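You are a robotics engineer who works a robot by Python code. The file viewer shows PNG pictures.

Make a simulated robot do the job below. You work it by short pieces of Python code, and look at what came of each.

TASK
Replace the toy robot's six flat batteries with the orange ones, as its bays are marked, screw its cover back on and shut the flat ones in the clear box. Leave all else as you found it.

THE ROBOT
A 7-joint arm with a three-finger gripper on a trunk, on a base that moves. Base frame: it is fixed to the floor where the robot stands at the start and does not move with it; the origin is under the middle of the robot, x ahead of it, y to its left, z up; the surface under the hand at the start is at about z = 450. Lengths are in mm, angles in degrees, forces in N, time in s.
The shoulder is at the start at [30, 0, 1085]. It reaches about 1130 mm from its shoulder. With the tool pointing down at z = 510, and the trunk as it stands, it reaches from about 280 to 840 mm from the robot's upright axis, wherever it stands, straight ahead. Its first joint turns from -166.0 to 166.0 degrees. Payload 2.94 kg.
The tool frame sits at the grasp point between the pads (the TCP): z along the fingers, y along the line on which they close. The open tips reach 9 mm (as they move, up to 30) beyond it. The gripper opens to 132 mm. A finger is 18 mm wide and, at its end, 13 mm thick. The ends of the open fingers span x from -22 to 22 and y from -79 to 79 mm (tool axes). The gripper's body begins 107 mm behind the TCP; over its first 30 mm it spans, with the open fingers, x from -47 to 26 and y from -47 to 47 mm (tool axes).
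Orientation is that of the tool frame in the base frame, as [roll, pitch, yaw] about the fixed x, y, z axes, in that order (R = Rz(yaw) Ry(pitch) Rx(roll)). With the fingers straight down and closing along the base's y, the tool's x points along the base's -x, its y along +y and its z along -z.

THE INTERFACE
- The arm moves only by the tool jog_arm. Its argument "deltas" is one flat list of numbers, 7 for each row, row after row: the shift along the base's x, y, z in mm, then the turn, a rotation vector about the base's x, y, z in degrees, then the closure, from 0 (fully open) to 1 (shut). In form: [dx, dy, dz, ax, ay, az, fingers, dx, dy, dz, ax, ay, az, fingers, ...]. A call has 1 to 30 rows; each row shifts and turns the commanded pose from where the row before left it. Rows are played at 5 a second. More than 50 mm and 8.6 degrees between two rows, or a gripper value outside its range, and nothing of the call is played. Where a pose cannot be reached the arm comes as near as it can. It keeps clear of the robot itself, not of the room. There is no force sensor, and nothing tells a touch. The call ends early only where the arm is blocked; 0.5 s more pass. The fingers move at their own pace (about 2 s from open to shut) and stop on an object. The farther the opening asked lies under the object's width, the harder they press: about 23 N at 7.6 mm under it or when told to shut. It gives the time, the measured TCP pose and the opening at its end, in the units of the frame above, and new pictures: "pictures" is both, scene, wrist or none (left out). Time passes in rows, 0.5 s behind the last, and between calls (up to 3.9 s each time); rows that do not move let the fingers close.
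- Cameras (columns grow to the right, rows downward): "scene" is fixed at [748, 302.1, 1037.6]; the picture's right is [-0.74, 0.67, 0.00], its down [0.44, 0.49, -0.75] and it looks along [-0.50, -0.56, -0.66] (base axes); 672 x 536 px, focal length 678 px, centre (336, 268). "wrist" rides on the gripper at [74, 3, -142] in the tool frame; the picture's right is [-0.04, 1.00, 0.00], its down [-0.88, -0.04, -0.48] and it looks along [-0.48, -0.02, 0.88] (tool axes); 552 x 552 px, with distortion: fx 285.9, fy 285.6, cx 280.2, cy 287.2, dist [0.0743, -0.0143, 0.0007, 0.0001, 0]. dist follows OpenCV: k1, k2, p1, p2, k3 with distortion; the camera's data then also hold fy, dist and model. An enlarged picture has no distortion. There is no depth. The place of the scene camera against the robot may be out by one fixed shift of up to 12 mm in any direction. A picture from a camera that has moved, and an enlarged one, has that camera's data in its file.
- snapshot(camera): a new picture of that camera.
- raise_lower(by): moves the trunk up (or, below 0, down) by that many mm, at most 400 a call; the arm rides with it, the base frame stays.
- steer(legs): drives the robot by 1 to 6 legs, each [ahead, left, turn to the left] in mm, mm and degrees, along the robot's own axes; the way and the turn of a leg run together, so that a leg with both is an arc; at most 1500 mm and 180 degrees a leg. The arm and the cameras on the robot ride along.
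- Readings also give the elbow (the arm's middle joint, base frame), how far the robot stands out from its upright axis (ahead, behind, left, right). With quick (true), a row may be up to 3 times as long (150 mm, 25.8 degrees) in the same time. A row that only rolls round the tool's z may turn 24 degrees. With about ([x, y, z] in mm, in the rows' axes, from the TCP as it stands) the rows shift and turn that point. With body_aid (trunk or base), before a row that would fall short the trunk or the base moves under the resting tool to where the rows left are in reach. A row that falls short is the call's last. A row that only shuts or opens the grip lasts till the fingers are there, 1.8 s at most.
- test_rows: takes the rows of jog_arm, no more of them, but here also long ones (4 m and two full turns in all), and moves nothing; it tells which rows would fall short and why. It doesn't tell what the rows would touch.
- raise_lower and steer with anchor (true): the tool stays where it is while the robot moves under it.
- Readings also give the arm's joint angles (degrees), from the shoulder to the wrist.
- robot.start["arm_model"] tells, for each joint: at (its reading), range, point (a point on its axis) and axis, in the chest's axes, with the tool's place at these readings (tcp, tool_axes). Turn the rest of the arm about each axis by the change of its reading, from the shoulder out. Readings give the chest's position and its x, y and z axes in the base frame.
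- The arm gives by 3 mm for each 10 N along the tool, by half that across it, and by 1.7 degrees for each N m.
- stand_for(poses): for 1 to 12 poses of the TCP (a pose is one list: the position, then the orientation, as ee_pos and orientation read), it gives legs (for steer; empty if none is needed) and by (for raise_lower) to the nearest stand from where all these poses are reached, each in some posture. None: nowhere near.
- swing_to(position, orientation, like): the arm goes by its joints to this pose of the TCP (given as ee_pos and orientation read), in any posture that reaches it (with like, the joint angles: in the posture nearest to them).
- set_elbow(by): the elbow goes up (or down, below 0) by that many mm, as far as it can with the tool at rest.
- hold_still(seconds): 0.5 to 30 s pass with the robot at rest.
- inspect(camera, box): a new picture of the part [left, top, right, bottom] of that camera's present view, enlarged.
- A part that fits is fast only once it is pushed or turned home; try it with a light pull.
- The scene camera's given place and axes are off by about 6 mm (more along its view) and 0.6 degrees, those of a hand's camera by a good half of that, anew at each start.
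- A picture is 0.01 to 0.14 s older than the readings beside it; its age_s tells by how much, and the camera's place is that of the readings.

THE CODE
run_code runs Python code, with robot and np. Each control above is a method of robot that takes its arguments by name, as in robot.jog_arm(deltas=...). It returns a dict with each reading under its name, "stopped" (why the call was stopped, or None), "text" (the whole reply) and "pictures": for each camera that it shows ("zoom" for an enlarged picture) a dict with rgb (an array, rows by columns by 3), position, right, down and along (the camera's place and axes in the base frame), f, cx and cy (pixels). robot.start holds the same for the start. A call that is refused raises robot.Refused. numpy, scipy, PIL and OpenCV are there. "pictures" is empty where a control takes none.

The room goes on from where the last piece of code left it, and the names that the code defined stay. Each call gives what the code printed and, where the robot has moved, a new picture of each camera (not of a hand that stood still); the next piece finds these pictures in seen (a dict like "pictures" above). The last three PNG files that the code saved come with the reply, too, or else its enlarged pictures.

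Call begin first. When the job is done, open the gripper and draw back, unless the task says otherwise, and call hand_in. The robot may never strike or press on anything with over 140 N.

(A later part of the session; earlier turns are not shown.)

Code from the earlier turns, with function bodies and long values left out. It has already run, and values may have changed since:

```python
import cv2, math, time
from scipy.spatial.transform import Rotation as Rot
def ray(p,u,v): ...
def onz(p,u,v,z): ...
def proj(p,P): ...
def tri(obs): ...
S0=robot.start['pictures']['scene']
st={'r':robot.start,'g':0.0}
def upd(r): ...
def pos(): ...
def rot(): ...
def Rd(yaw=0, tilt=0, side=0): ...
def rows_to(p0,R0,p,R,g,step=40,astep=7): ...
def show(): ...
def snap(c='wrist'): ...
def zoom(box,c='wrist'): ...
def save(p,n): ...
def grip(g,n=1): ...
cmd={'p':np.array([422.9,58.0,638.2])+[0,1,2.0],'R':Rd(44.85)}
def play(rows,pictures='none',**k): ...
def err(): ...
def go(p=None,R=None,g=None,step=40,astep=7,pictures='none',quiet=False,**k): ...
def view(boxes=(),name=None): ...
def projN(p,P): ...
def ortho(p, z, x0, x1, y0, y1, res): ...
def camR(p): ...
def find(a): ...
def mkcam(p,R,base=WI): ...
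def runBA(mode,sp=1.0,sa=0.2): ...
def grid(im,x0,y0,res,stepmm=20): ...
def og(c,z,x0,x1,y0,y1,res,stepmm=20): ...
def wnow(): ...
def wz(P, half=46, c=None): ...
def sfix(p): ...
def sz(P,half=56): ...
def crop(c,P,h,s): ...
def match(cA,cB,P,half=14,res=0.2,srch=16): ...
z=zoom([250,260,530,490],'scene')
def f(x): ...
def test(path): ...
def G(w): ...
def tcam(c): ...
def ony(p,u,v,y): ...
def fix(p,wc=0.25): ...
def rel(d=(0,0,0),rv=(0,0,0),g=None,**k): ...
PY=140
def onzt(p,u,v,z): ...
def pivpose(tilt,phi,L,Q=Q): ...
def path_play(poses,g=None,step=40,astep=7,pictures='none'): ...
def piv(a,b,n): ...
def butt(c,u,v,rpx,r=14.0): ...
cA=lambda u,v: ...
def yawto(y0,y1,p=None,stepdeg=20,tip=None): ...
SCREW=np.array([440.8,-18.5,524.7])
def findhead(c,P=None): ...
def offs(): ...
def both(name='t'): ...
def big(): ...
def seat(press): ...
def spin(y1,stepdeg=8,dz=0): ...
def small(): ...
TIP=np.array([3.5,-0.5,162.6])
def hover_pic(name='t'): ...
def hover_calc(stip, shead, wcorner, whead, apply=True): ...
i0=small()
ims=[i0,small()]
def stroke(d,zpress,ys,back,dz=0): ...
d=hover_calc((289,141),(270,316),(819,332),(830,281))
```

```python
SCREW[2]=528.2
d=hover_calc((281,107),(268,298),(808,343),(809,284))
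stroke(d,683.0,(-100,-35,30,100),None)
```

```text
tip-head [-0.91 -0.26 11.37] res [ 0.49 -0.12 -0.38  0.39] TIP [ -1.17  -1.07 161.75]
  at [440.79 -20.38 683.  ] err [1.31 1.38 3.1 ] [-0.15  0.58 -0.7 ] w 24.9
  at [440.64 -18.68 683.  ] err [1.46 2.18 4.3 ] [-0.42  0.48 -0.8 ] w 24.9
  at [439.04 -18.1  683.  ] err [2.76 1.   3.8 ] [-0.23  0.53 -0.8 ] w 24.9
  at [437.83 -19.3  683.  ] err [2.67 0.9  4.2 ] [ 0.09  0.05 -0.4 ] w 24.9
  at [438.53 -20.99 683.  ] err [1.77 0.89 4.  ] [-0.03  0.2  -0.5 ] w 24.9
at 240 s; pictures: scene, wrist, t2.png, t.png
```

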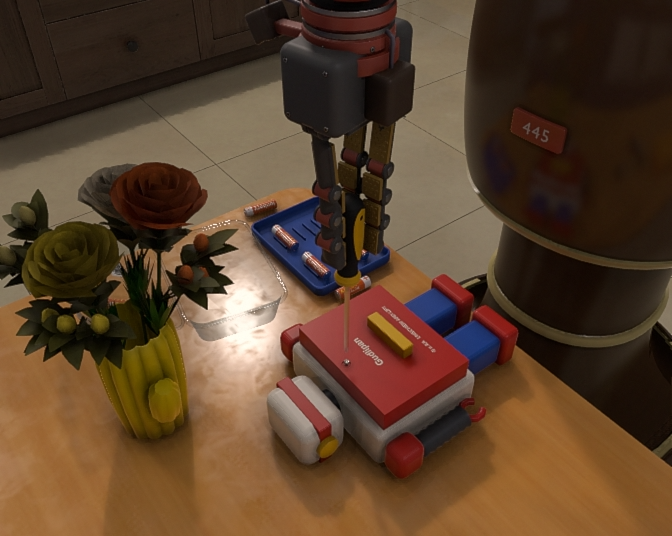

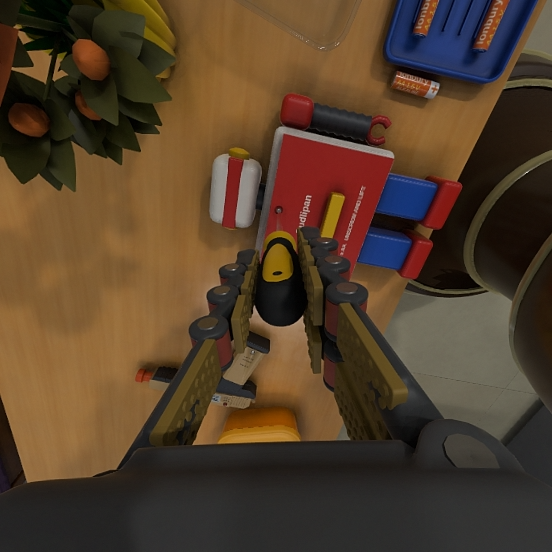

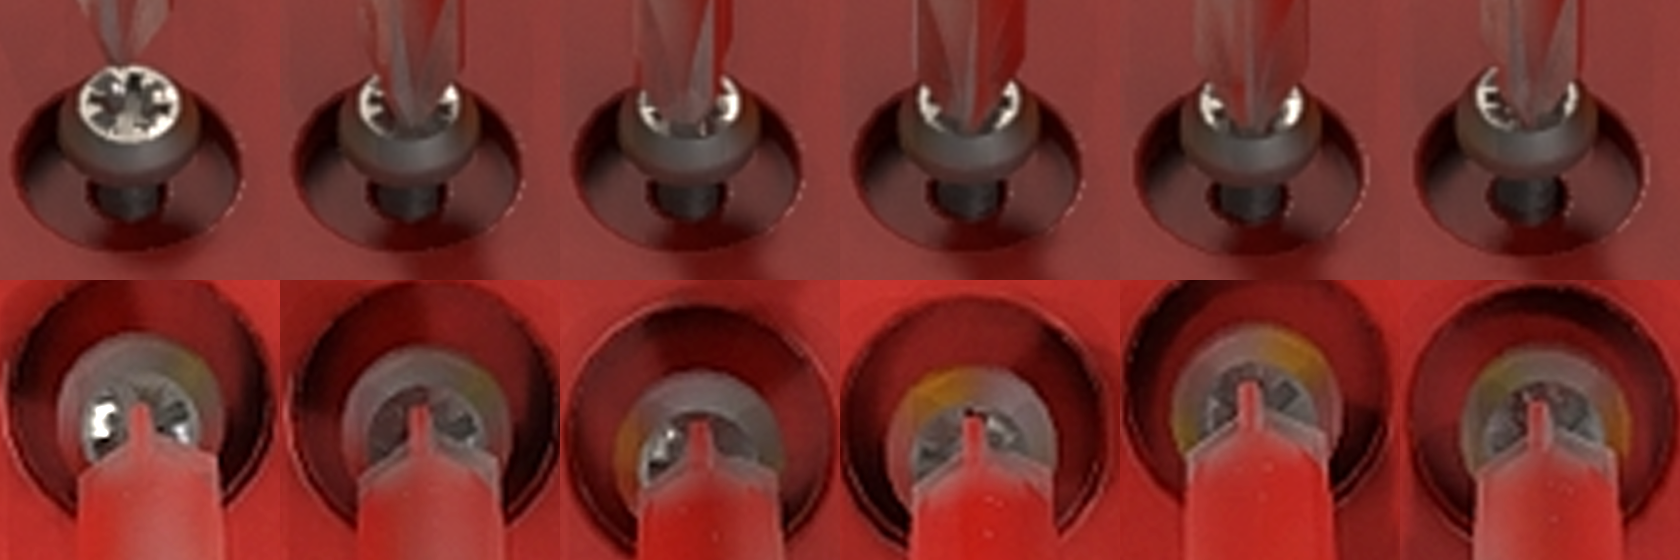

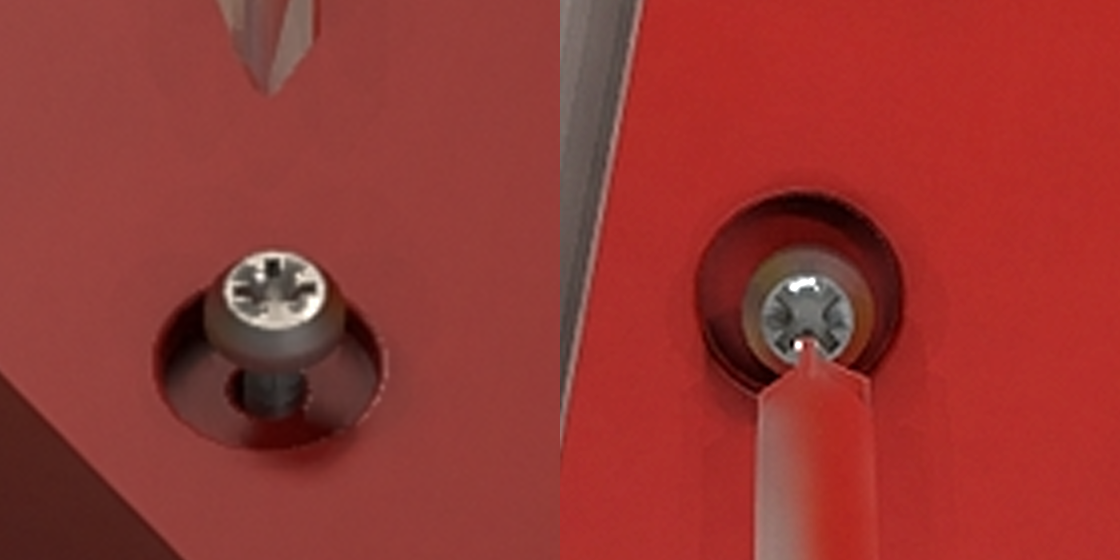

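```python
spin(-165);hover_pic()
z2=zoom([250,260,530,490],'scene')
g=lambda i:cv2.cvtColor(i,cv2.COLOR_RGB2GRAY).astype(np.float32)
for n,(u0,v0,u1,v1) in dict(text=(330,100,450,225),corner=(290,330,360,400),head=(50,270,170,470),foot=(560,100,640,250),shoulder=(325,405,420,515),tray=(70,0,200,85)).items():
    print(n,np.round(cv2.phaseCorrelate(g(z['rgb'])[v0:v1,u0:u1],g(z2['rgb'])[v0:v1,u0:u1],cv2.createHanningWindow((u1-u0,v1-v0),cv2.CV_32F))[0],2))
save(z2,'s')
```

```text
at [440.79 -20.38 699.  ] err [1.51 0.28 1.1 ] [-0.1  -0.03 -0.4 ] w 24.9
text [-0.22  0.14]
corner [-0.8 -0.7]
head [-0.42 -0.93]
foot [-0.12 -0.15]
shoulder [-0.7 -0.5]
tray [0.51 0.03]
at 249 s; pictures: scene, wrist, t.png, s.png
```

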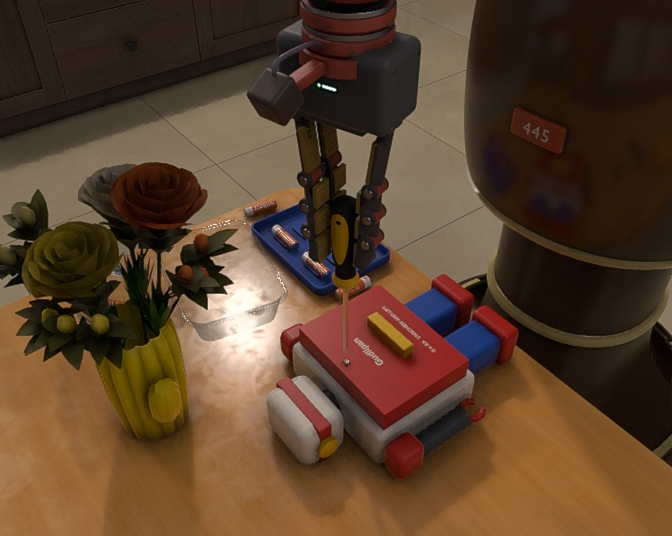

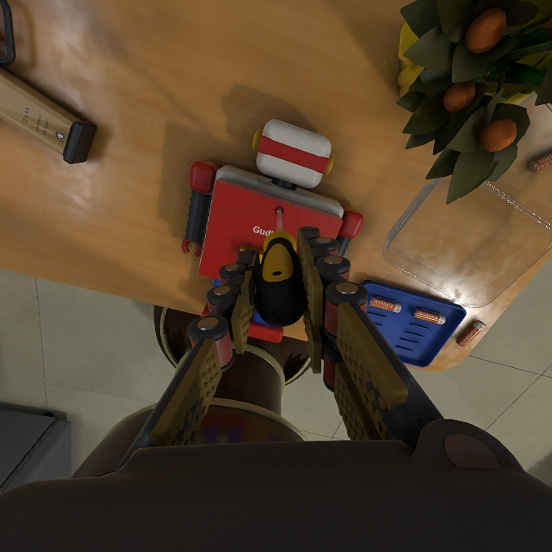

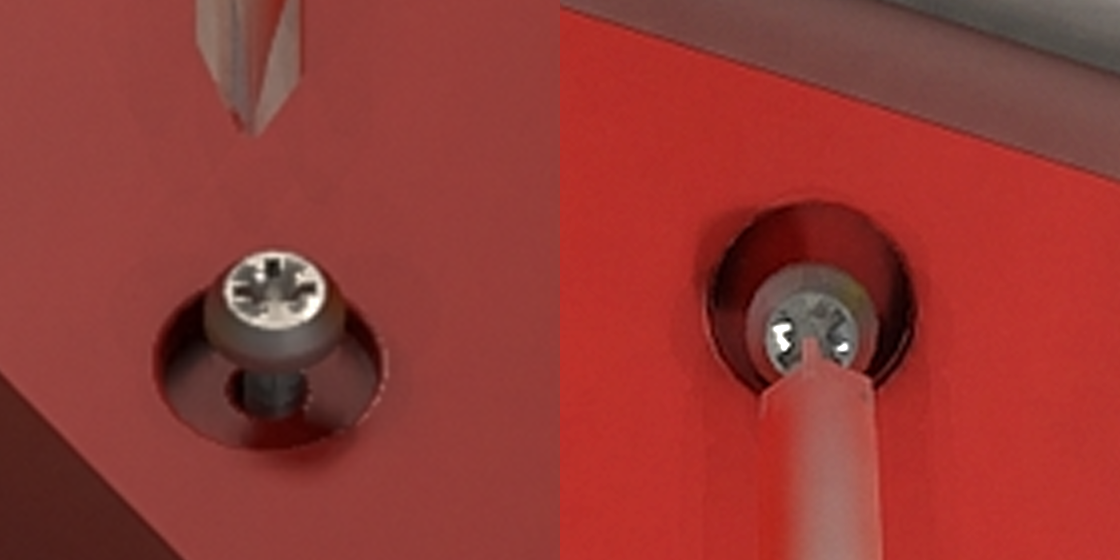

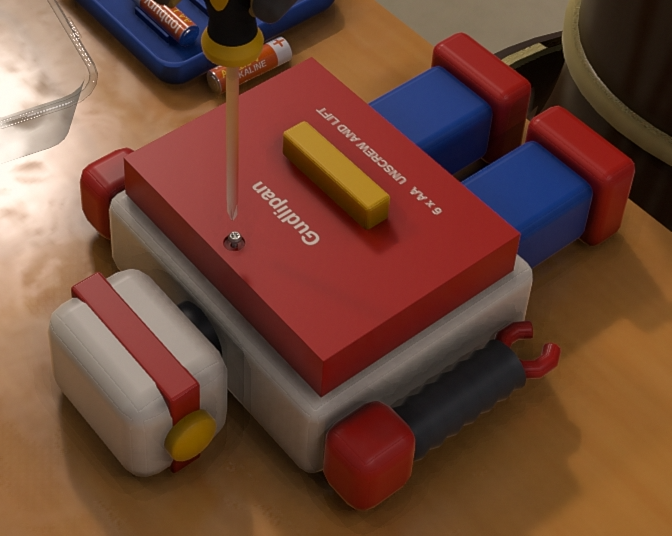

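```python
SCREW[2]=528.8
d=hover_calc((252,137),(276,290),(812,338),(812,339))
stroke(d,684.3,(-115,-65,-15,35),None)
```

```text
tip-head [ 1.66  0.24 11.33] res [ 0.46 -0.12 -0.35  0.37] TIP [ -0.96  -0.89 161.75]
  at [439.13 -20.62 684.3 ] err [2.37 3.22 3.  ] [-0.03  0.1  -0.3 ] w 24.9
  at [439.18 -19.52 684.3 ] err [1.22 1.32 2.4 ] [-0.4   0.08 -0.4 ] w 24.9
  at [438.37 -18.77 684.3 ] err [0.73 1.17 2.5 ] [-0.45 -0.21 -0.7 ] w 24.9
  at [437.28 -18.91 684.3 ] err [1.82 0.31 1.6 ] [-0.1  -0.39 -0.3 ] w 24.9
  at [436.68 -19.84 684.3 ] err [2.42 0.84 2.9 ] [ 0.06 -0.08 -0.6 ] w 24.9
at 260 s; pictures: scene, wrist, t2.png, t.png
```

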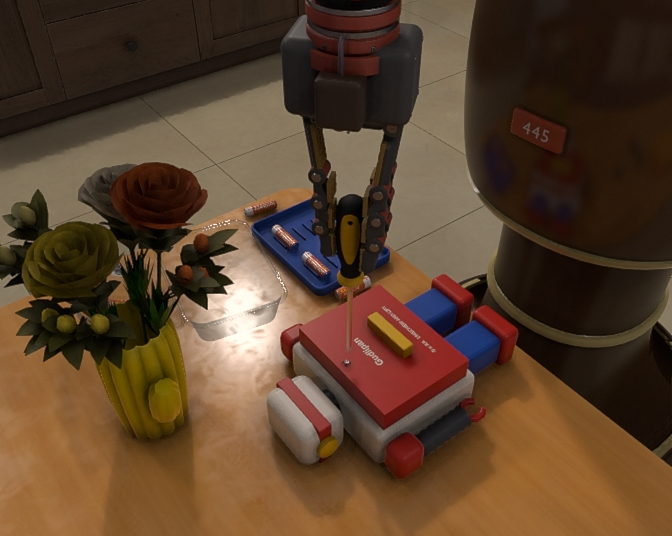

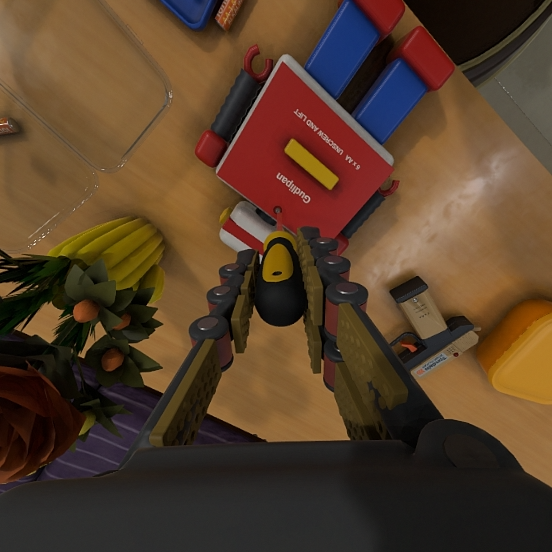

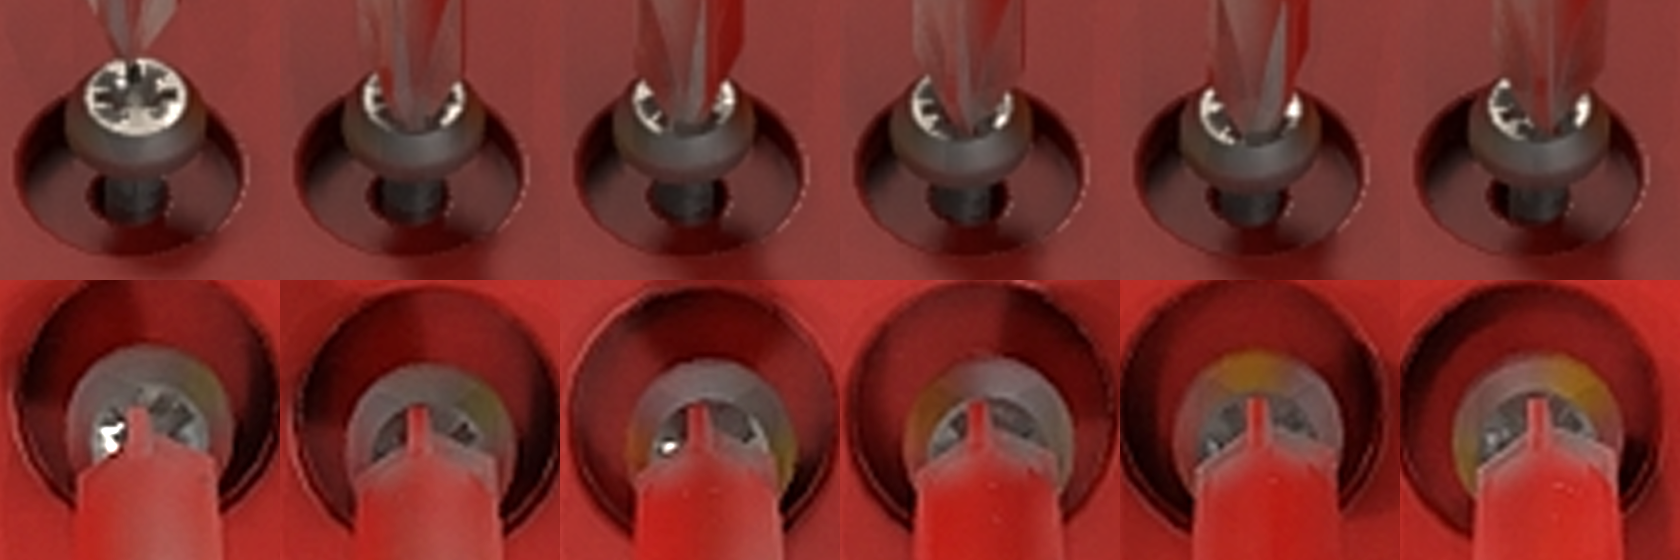

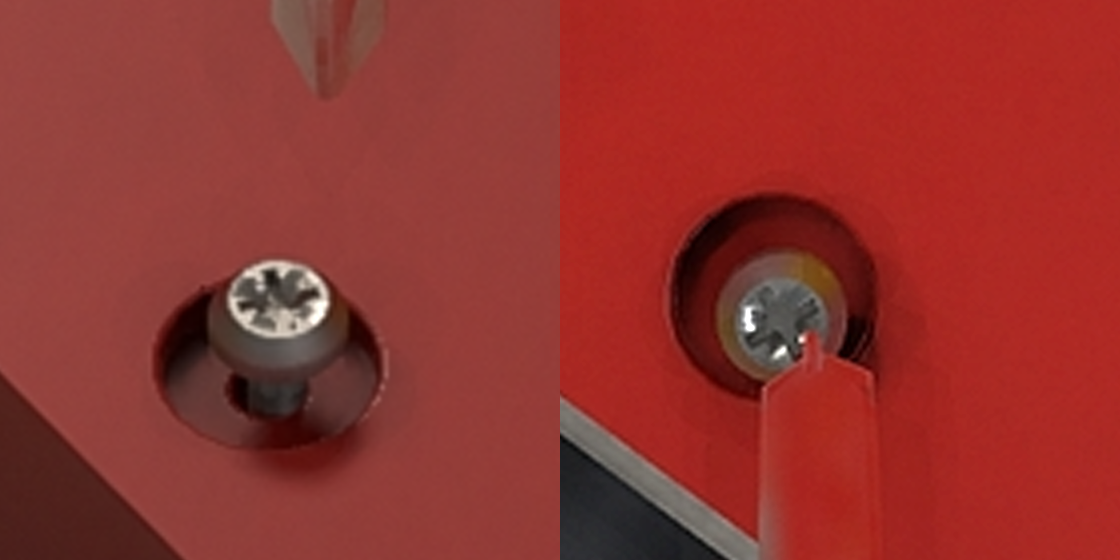

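```python
rel([0,0,25],step=10);spin(90);go([490,110,720],Rd(PY))
TIP0=np.array([515.,120.,449.5]);R=Rd(PY,0,-10)
go(TIP0+[0,0,25]-R.apply(TIP),R);go(TIP0+[0,0,4]-R.apply(TIP),R,step=6);go(TIP0+[0,0,-0.8]-R.apply(TIP),R,step=2)
i1=zoom([215,190,345,320])['rgb']
print(grip(G(27.8),4));i2=zoom([215,190,345,320])['rgb']
rel(-R.apply([0,0,8]),step=2);i3=zoom([215,190,345,320])['rgb']
save(np.hstack([i1,i2,i3]),'t')
```

```text
at [436.68 -19.84 725.3 ] err [ 2.42  0.84 -0.7 ] [ 0.11  0.2  -0.3 ] w 24.9
  at [437.09 -20.97 725.3 ] err [1.61 1.07 0.7 ] [-0.1  0.5 -0.2] w 24.9
  at [490. 110. 720.] err [1.5 1.1 0.9] [-0.09  0.21 -0.4 ] w 24.9
  at [497.12  97.2  633.64] err [2.28 2.6  0.46] [ 0.12  0.29 -0.5 ] w 24.9
  at [497.12  97.2  612.64] err [1.08 1.2  1.36] [-0.04  0.42 -0.5 ] w 24.9
  at [497.12  97.2  607.84] err [0.98 3.5  0.56] [-0.04  0.42 -0.5 ] w 24.9
27.8
  at [496.23  96.13 615.72] err [2.17 2.37 0.98] [-0.04  0.42 -0.5 ] w 27.8
at 271 s; pictures: scene, wrist, t.png
```

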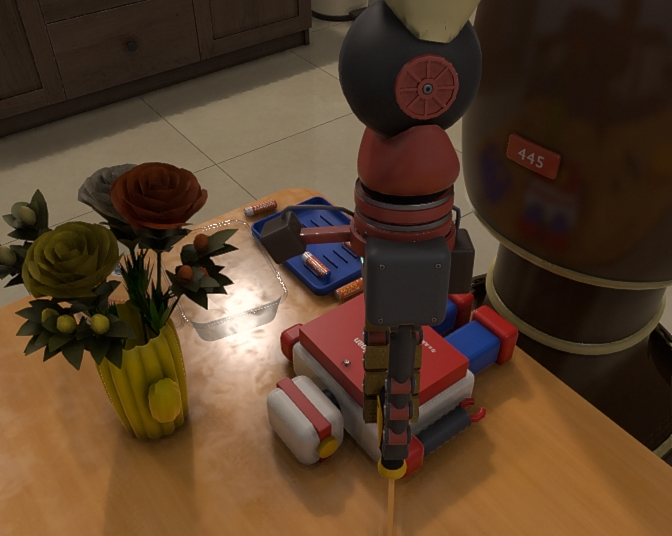

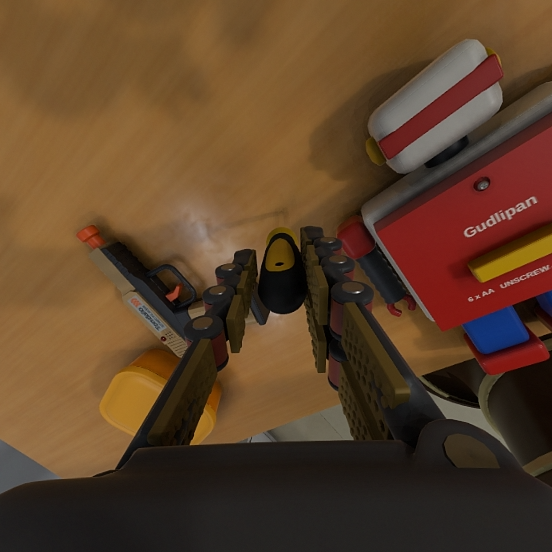

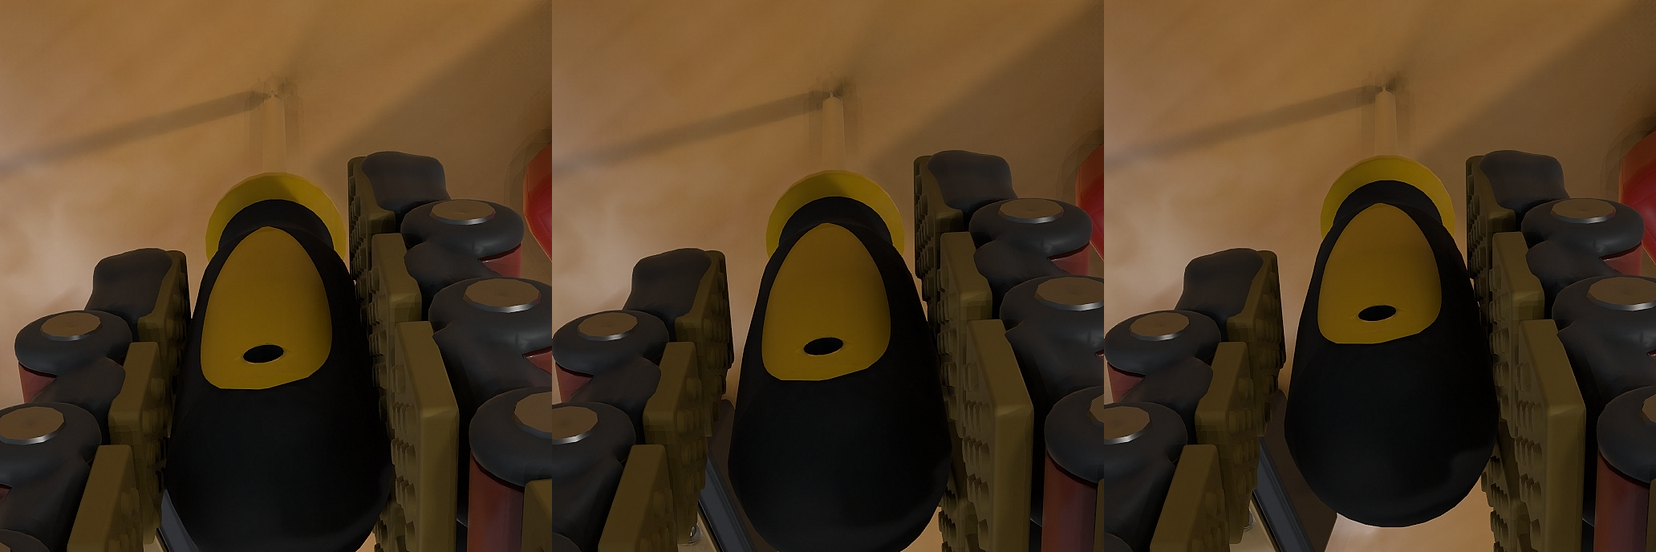

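```python
rel(-R.apply([0,0,6]),step=2);print(grip(1.0,3));
c=fix(zoom([215,190,345,320]));save(c,'t0')
L0=float((cmd['R'].inv().apply(np.array([515,120,449.5])-cmd['p']-[1.5,2,1]))[2]);print(L0)
rel([0,0,8],step=4)
Q=np.array([0,0,14.]);Lq=177-14
p,Rr=pivpose(-10,-10,Lq,Q);go(p+[0,0,8],Rr,step=10,astep=4);go(p+[0,0,-0.5],Rr,step=2)
print(grip(G(24.6),4))
def piv(a,b,n): return path_play([pivpose(*(np.array(a,float)+(np.array(b)-np.array(a))*t),Q) for t in np.linspace(0,1,n+1)[1:]])
piv((-10,-10,Lq-0.5),(-10,-10,Lq-2),1);piv((-10,-10,Lq-2),(10,-10,Lq-4),10)
save(zoom([200,190,360,350]),'t1');save(sz(cmd['p']+cmd['R'].apply(Q),80),'s')
```

```text
at [495.56  95.34 621.63] err [1.14 2.86 2.17] [-0.04  0.42 -0.5 ] w 27.8
26.1
175.51558839490872
  at [495.56  95.34 629.63] err [2.64 1.26 0.97] [-0.11  0.49 -0.5 ] w 26.1
  at [538.54 100.24 631.81] err [2.26 2.16 1.89] [-0.3   0.26 -0.63] w 26.1
  at [538.54 100.24 623.31] err [1.56 0.16 1.59] [-0.29  0.11 -0.55] w 26.1
24.4
  at [538.28 100.47 621.84] err [2.42 1.93 0.66] [-0.3   0.25 -0.53] w 24.4
  at [534.29 103.82 619.87] err [1.81 1.38 1.53] [-0.17  0.41 -0.67] w 24.4
at 282 s; pictures: scene, wrist, t0.png, t1.png, s.png
```

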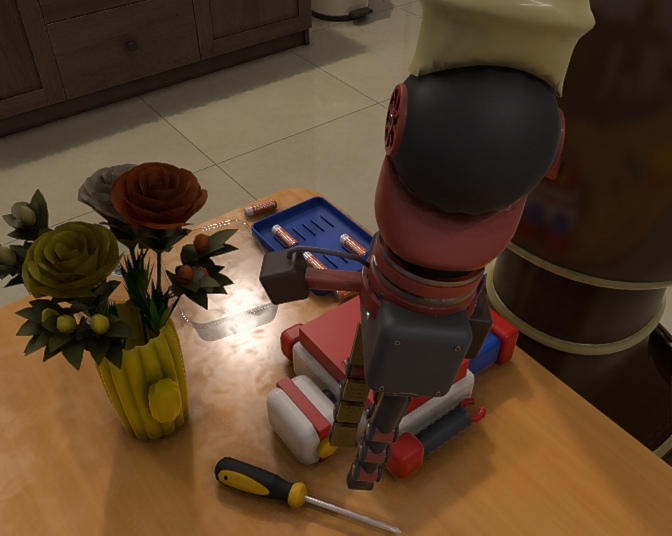

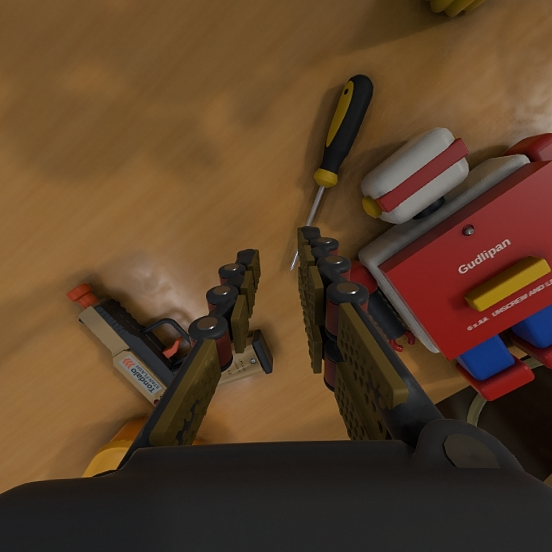

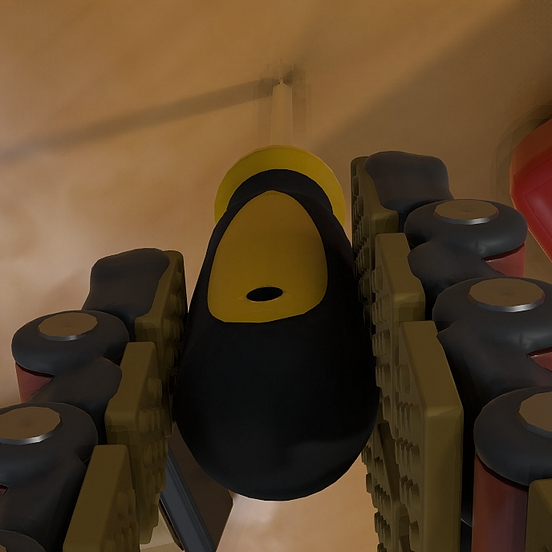

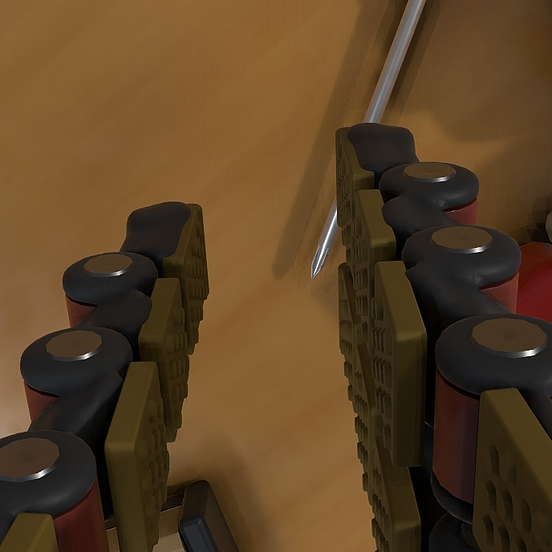

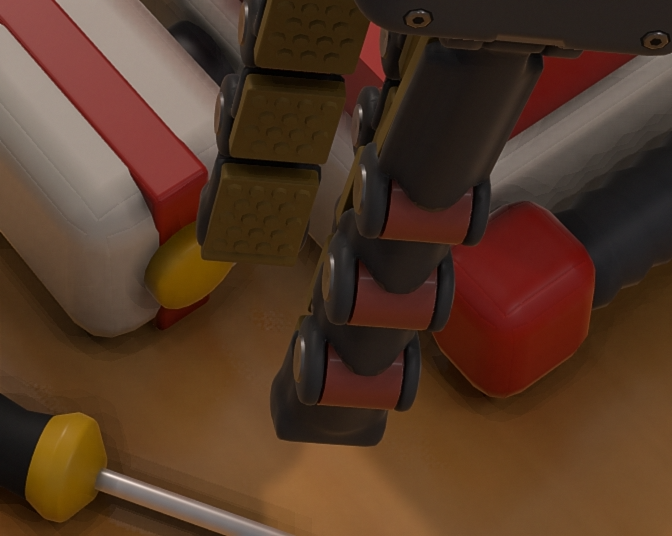

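```python
c0=wnow()
go([500,110,660],Rd(PY),g=G(45));go([500,100,640],Rd(90));robot.hold_still(seconds=0.5);c1=wnow()
save(np.hstack([og(c0,463,480,660,-110,160,0.4),og(c1,463,480,660,-110,160,0.4)]),'o1')
s1=snap('scene');save(cv2.absdiff(s1['rgb'],S0['rgb'])*2,'diff')
```

```text
at [500. 110. 660.] err [ 1.6 -0.3  2.6] [-0.09  0.21 -0.6 ] w 44.3
  at [500. 100. 640.] err [1.7 3.6 1. ] [ 0.   0.4 -0.6] w 44.3
at 286 s; pictures: scene, wrist, o1.png, diff.png
```

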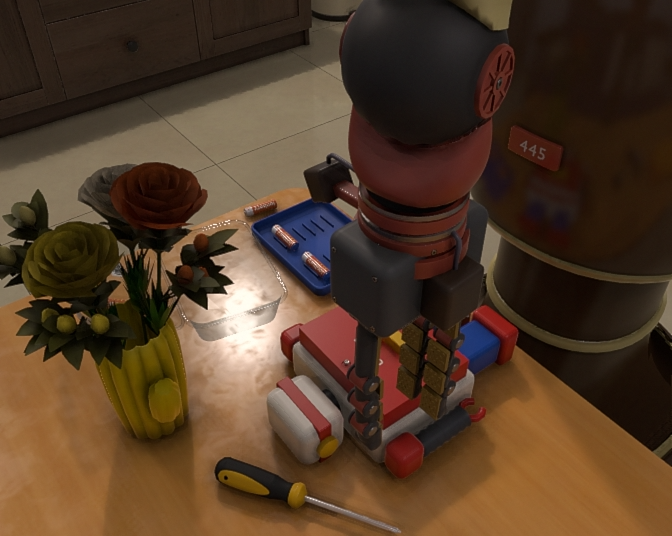

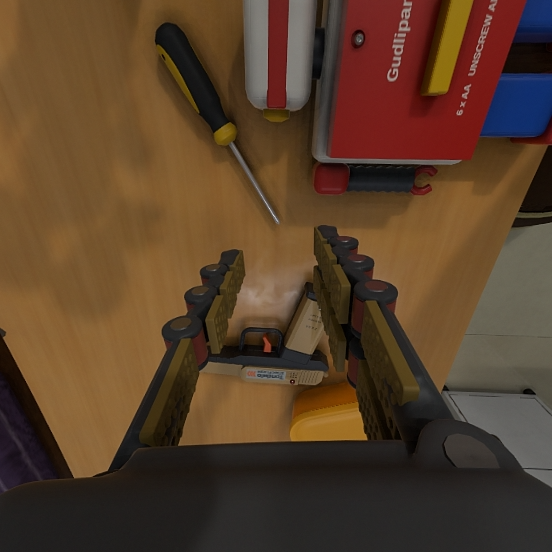

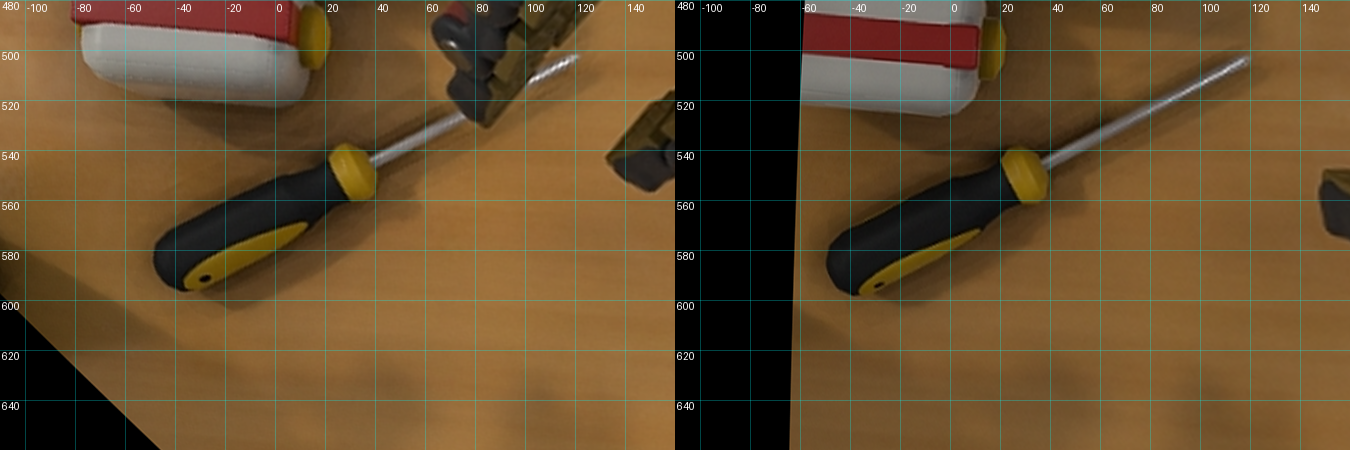

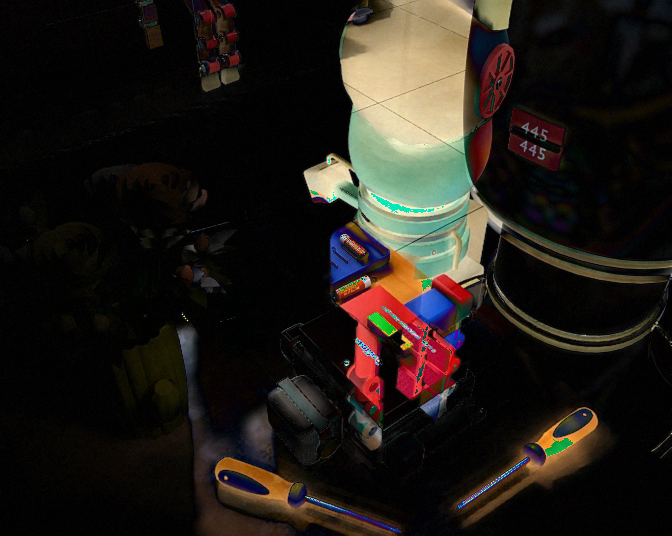

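```python
def sync():
    # make the commanded pose agree with the readings on average
    pass
def goc(p,R=None,g=None,n=1,**k):
    # go, then take out the reading's error
    go(p,R,g,quiet=True,**k);tgt=np.array(p,float);Rt=cmd['R']
    for i in range(n):
        e=pos()-tgt
        if np.linalg.norm(e)>0.9: go(cmd['p']-0.8*e,quiet=True)
    print('  goc',tgt,'read-tgt',pos()-tgt,'rot err',err()[1],'w',st['r']['grip_width'])
cmd['p']=cmd['p']+[1.3,1.2,1.0];cmd['R']=Rot.from_rotvec([-0.1,0.1,-0.4],degrees=True)*cmd['R']
go([480,130,640],Rd(10),g=G(26));go([520,85,600],Rd(-63.3));goc([526.3,72.6,520],step=20)
c=wz([526,72,461],110);save(og(c,461,480,600,0,130,0.25,10),'o1');print(c['tp'])
```

```text
at [480. 130. 640.] err [0.4 0.3 0.7] [ 0.02 -0.1   0.2 ] w 25.5
  at [520.  85. 600.] err [ 0.6 -1.1  1.5] [-0.13 -0.18 -0.2 ] w 25.5
  goc [526.3  72.6 520. ] read-tgt [0.6 0.6 0.2] rot err [-0.22 -0.22 -0.1 ] w 25.5
[526.54  72.91 520.32]
at 293 s; pictures: scene, wrist, o1.png
```

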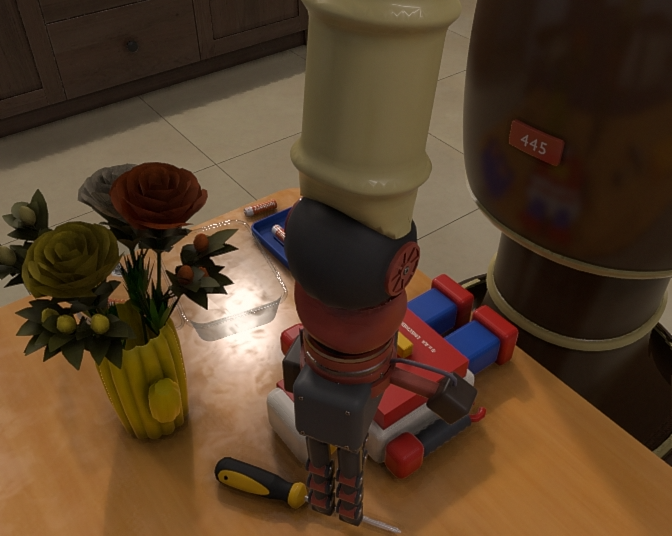

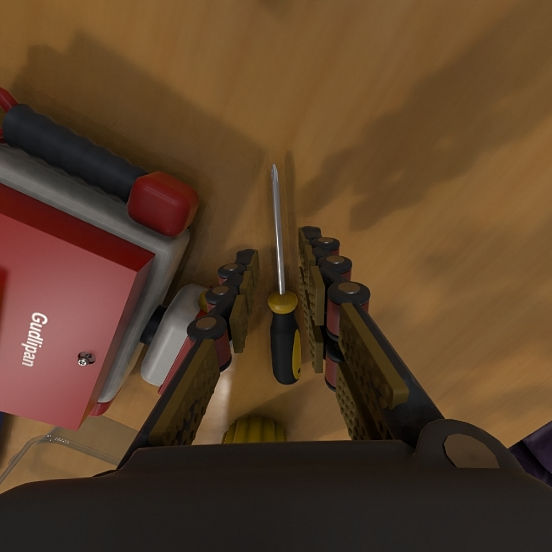

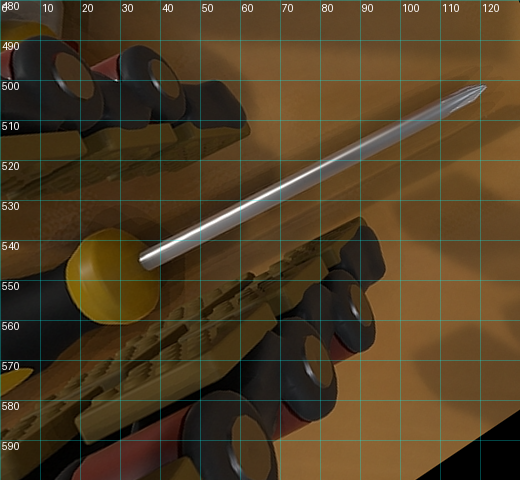

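```python
rel([0,0,-25],step=12);rel([0,0,-13],step=5);print(grip(1.0,4))
rel([0,0,25],step=6);save(zoom([200,150,360,400]),'t0')
go([470,150,620],step=25);go([430,180,620],Rd(30));go([420,170,620],Rd(120));go([390.7,149.2,600],Rd(172));goc([390.7,149.2,500],step=20);show()
```

```text
at [527.18  73.96 493.8 ] err [-0.58  0.14  0.9 ] [-0.22 -0.22 -0.1 ] w 25.5
  at [527.18  73.96 480.8 ] err [-1.08 -1.86  0.1 ] [-0.27 -0.13 -0.1 ] w 25.5
4.7
  at [527.18  73.96 505.8 ] err [-0.78 -1.46  0.3 ] [-0.18 -0.09 -0.1 ] w 4.7
  at [470. 150. 620.] err [ 0.1 -0.7 -1.4] [-0.22 -0.   -0.1 ] w 4.7
  at [430. 180. 620.] err [-0.3 -0.7  2.5] [ 0.31  0.06 -0.3 ] w 4.7
  at [420. 170. 620.] err [-2.1 -1.1  1. ] [ 0.17  0.1  -0.2 ] w 4.7
  at [390.7 149.2 600. ] err [-2.1 -0.9  0.3] [-0.11 -0.08 -0.4 ] w 4.7
  goc [390.7 149.2 500. ] read-tgt [-1.2  0.2 -0.3] rot err [-0.1   0.01 -0.5 ] w 4.7
t 310.8 pos [389.5, 149.4, 499.7] ori [179.9, 0.0, -8.5] w 4.7 J [-22.5, 35.9, 66.7, 76.7, -12.0, 0.6, -137.1]
at 311 s; pictures: scene, wrist, t0.png
```

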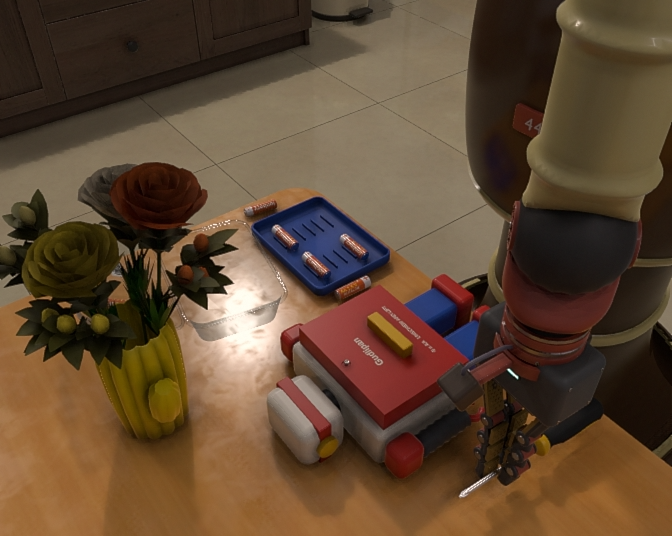

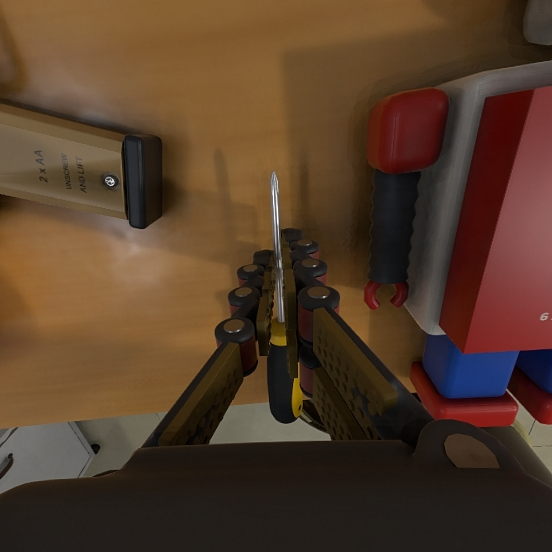

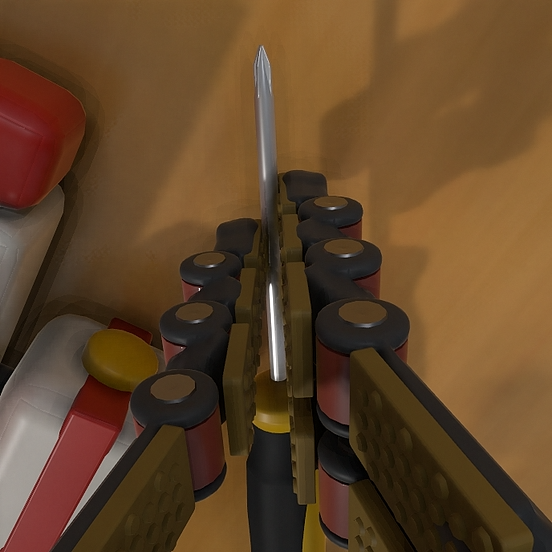

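```python
rel([2,0,-12],step=6);rel([0,0,-7],step=3);print(pos());print(grip(G(25),3));rel([0,0,40],step=12)
save(sz([340,155,463],110),'s')
go([400,140,640],g=G(45));go([400,60,650],Rd(85.2));robot.hold_still(seconds=0.5)
cH=wz([386,-15,535],90);cS=sz([386,-15,530],70)
save(cH,'t');save(cS,'t2')
```

```text
at [394.14 149.04 487.28] err [-0.54  0.16 -0.08] [-0.1   0.01 -0.5 ] w 4.7
  at [394.14 149.04 480.28] err [-2.24 -0.64 -0.58] [-0.14  0.42 -0.4 ] w 4.7
[391.9 148.4 479.7]
24.8
  at [394.14 149.04 520.28] err [-0.14 -0.34 -0.28] [-0.26  0.34  0.1 ] w 24.8
  at [400. 140. 640.] err [-1.1  1.8 -1.5] [-0.2   0.03  0.1 ] w 44.8
  at [400.  60. 650.] err [-0.9 -2.3  0.8] [ 0.33  0.37 -0.1 ] w 44.8
at 321 s; pictures: scene, wrist, s.png, t.png, t2.png
```

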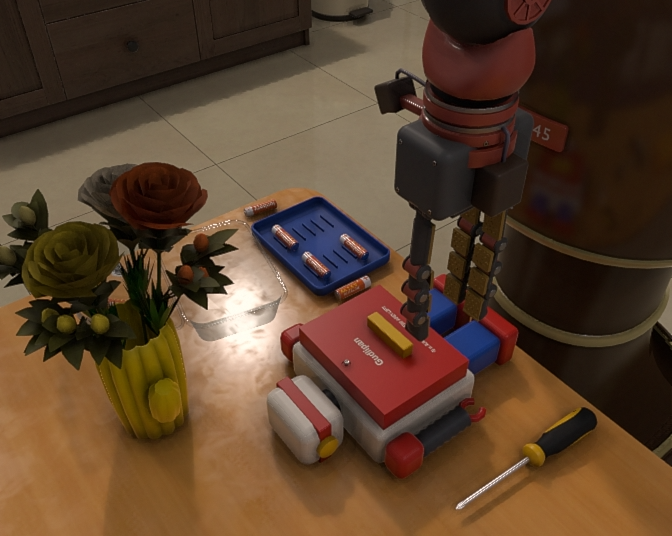

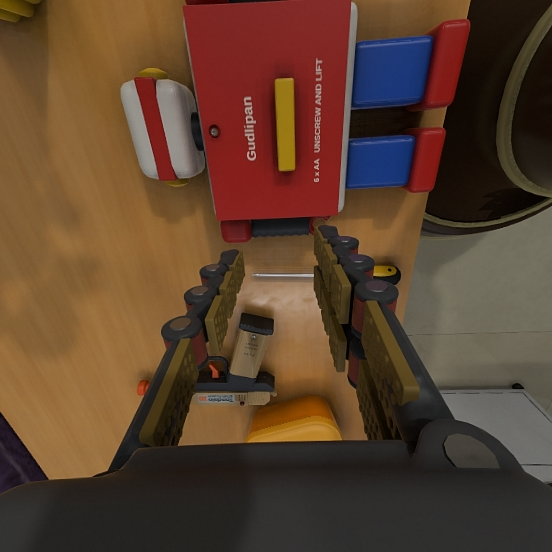

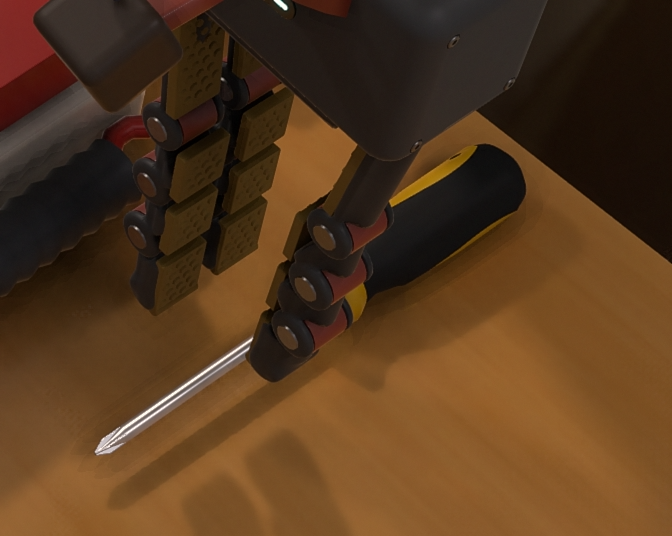

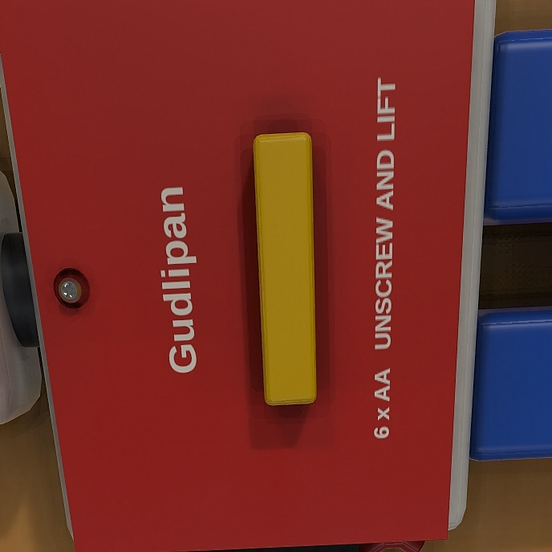

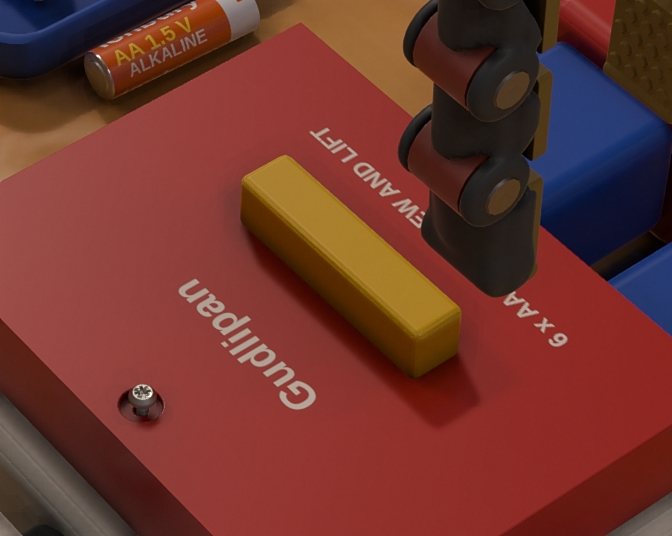

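```python
X,e=tri([(cH,285.5,269),(cS,351,241)]);print(X,e)
for uv in [(255,137),(309,134),(315,401),(265,404)]: print(onz(cH,*uv,X[2]))
HC=onz(cH,285.5,269,X[2]);print(HC)
TY=-4.8
go([390,0,650],Rd(0),g=G(36));go([HC[0],HC[1],620],Rd(TY-90));goc([HC[0],HC[1],580],step=15)
c=wz(HC,70);save(og(c,HC[2],360,415,-60,30,0.15,5),'o1');print(c['tp'])
```

```text
[384.05 -14.42 538.29] [0.46, 0.46]
[388.14 -42.82 538.29]
[375.4  -41.72 538.29]
[380.34  16.97 538.29]
[393.73  15.95 538.29]
[384.36 -14.77 538.29]
  at [390.   0. 650.] err [-2.  -1.   0.6] [-0.  -0.1 -0.1] w 36.0
  at [384.36 -14.77 620.  ] err [-2.46 -2.33  1.6 ] [-0.19  0.12 -0.3 ] w 36.0
  goc [384.36 -14.77 580.  ] read-tgt [-0.76 -0.13 -0.1 ] rot err [-0.39  0.13 -0.1 ] w 36.0
[383.46 -14.81 581.84]
at 328 s; pictures: scene, wrist, o1.png
```

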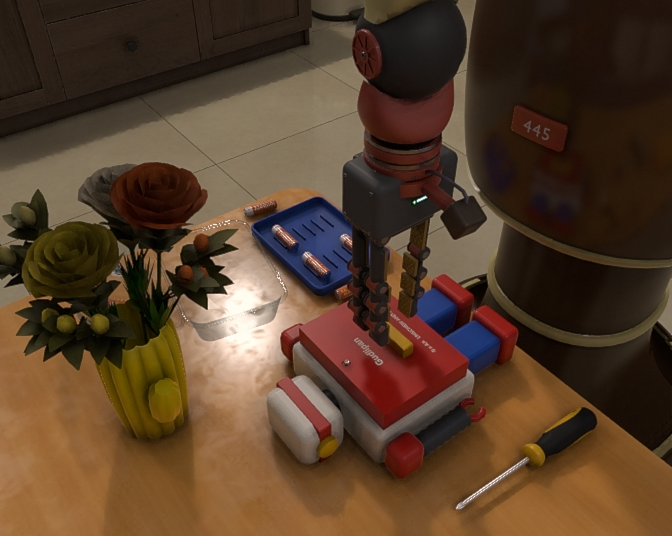

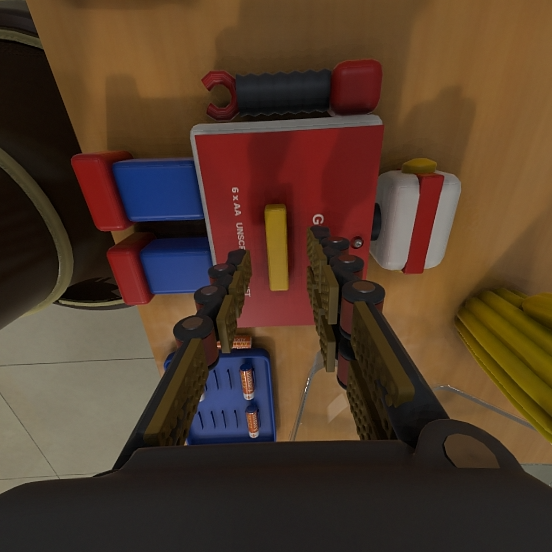

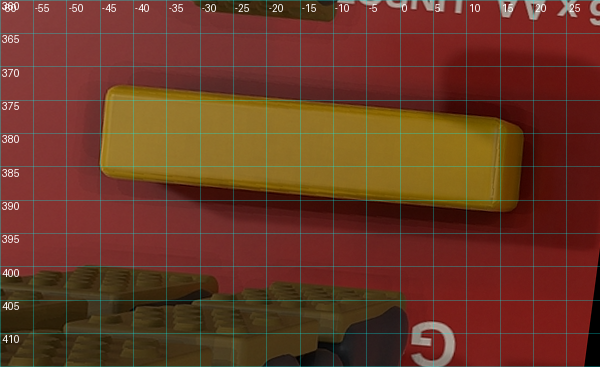

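```python
rel([-1.3,-0.3,-23.5],step=8);print(grip(1.0,4));COV=dict(cp=cmd['p'].copy(),cR=cmd['R'],mp=pos(),mR=rot());print(COV['mp'],COV['cp'])
COV['img']=wnow();s0=sz([400,-15,510],130)
rel([0,0,4],step=2);rel([0,0,8],step=3);s1=sz([400,-15,510],130);save(np.hstack([s0['rgb'],s1['rgb']]),'s')
```

```text
at [384.46 -12.48 555.46] err [-1.26 -3.22  1.34] [-0.29  0.13 -0.1 ] w 36.0
13.9
[383.  -15.4 556.4] [384.46 -12.48 555.46]
  at [384.46 -12.48 559.46] err [-0.36 -3.02  1.34] [-0.38  0.23 -0.1 ] w 13.9
  at [384.46 -12.48 567.46] err [-2.26 -3.22  2.44] [-0.38  0.23 -0.1 ] w 13.9
at 333 s; pictures: scene, wrist, s.png
```

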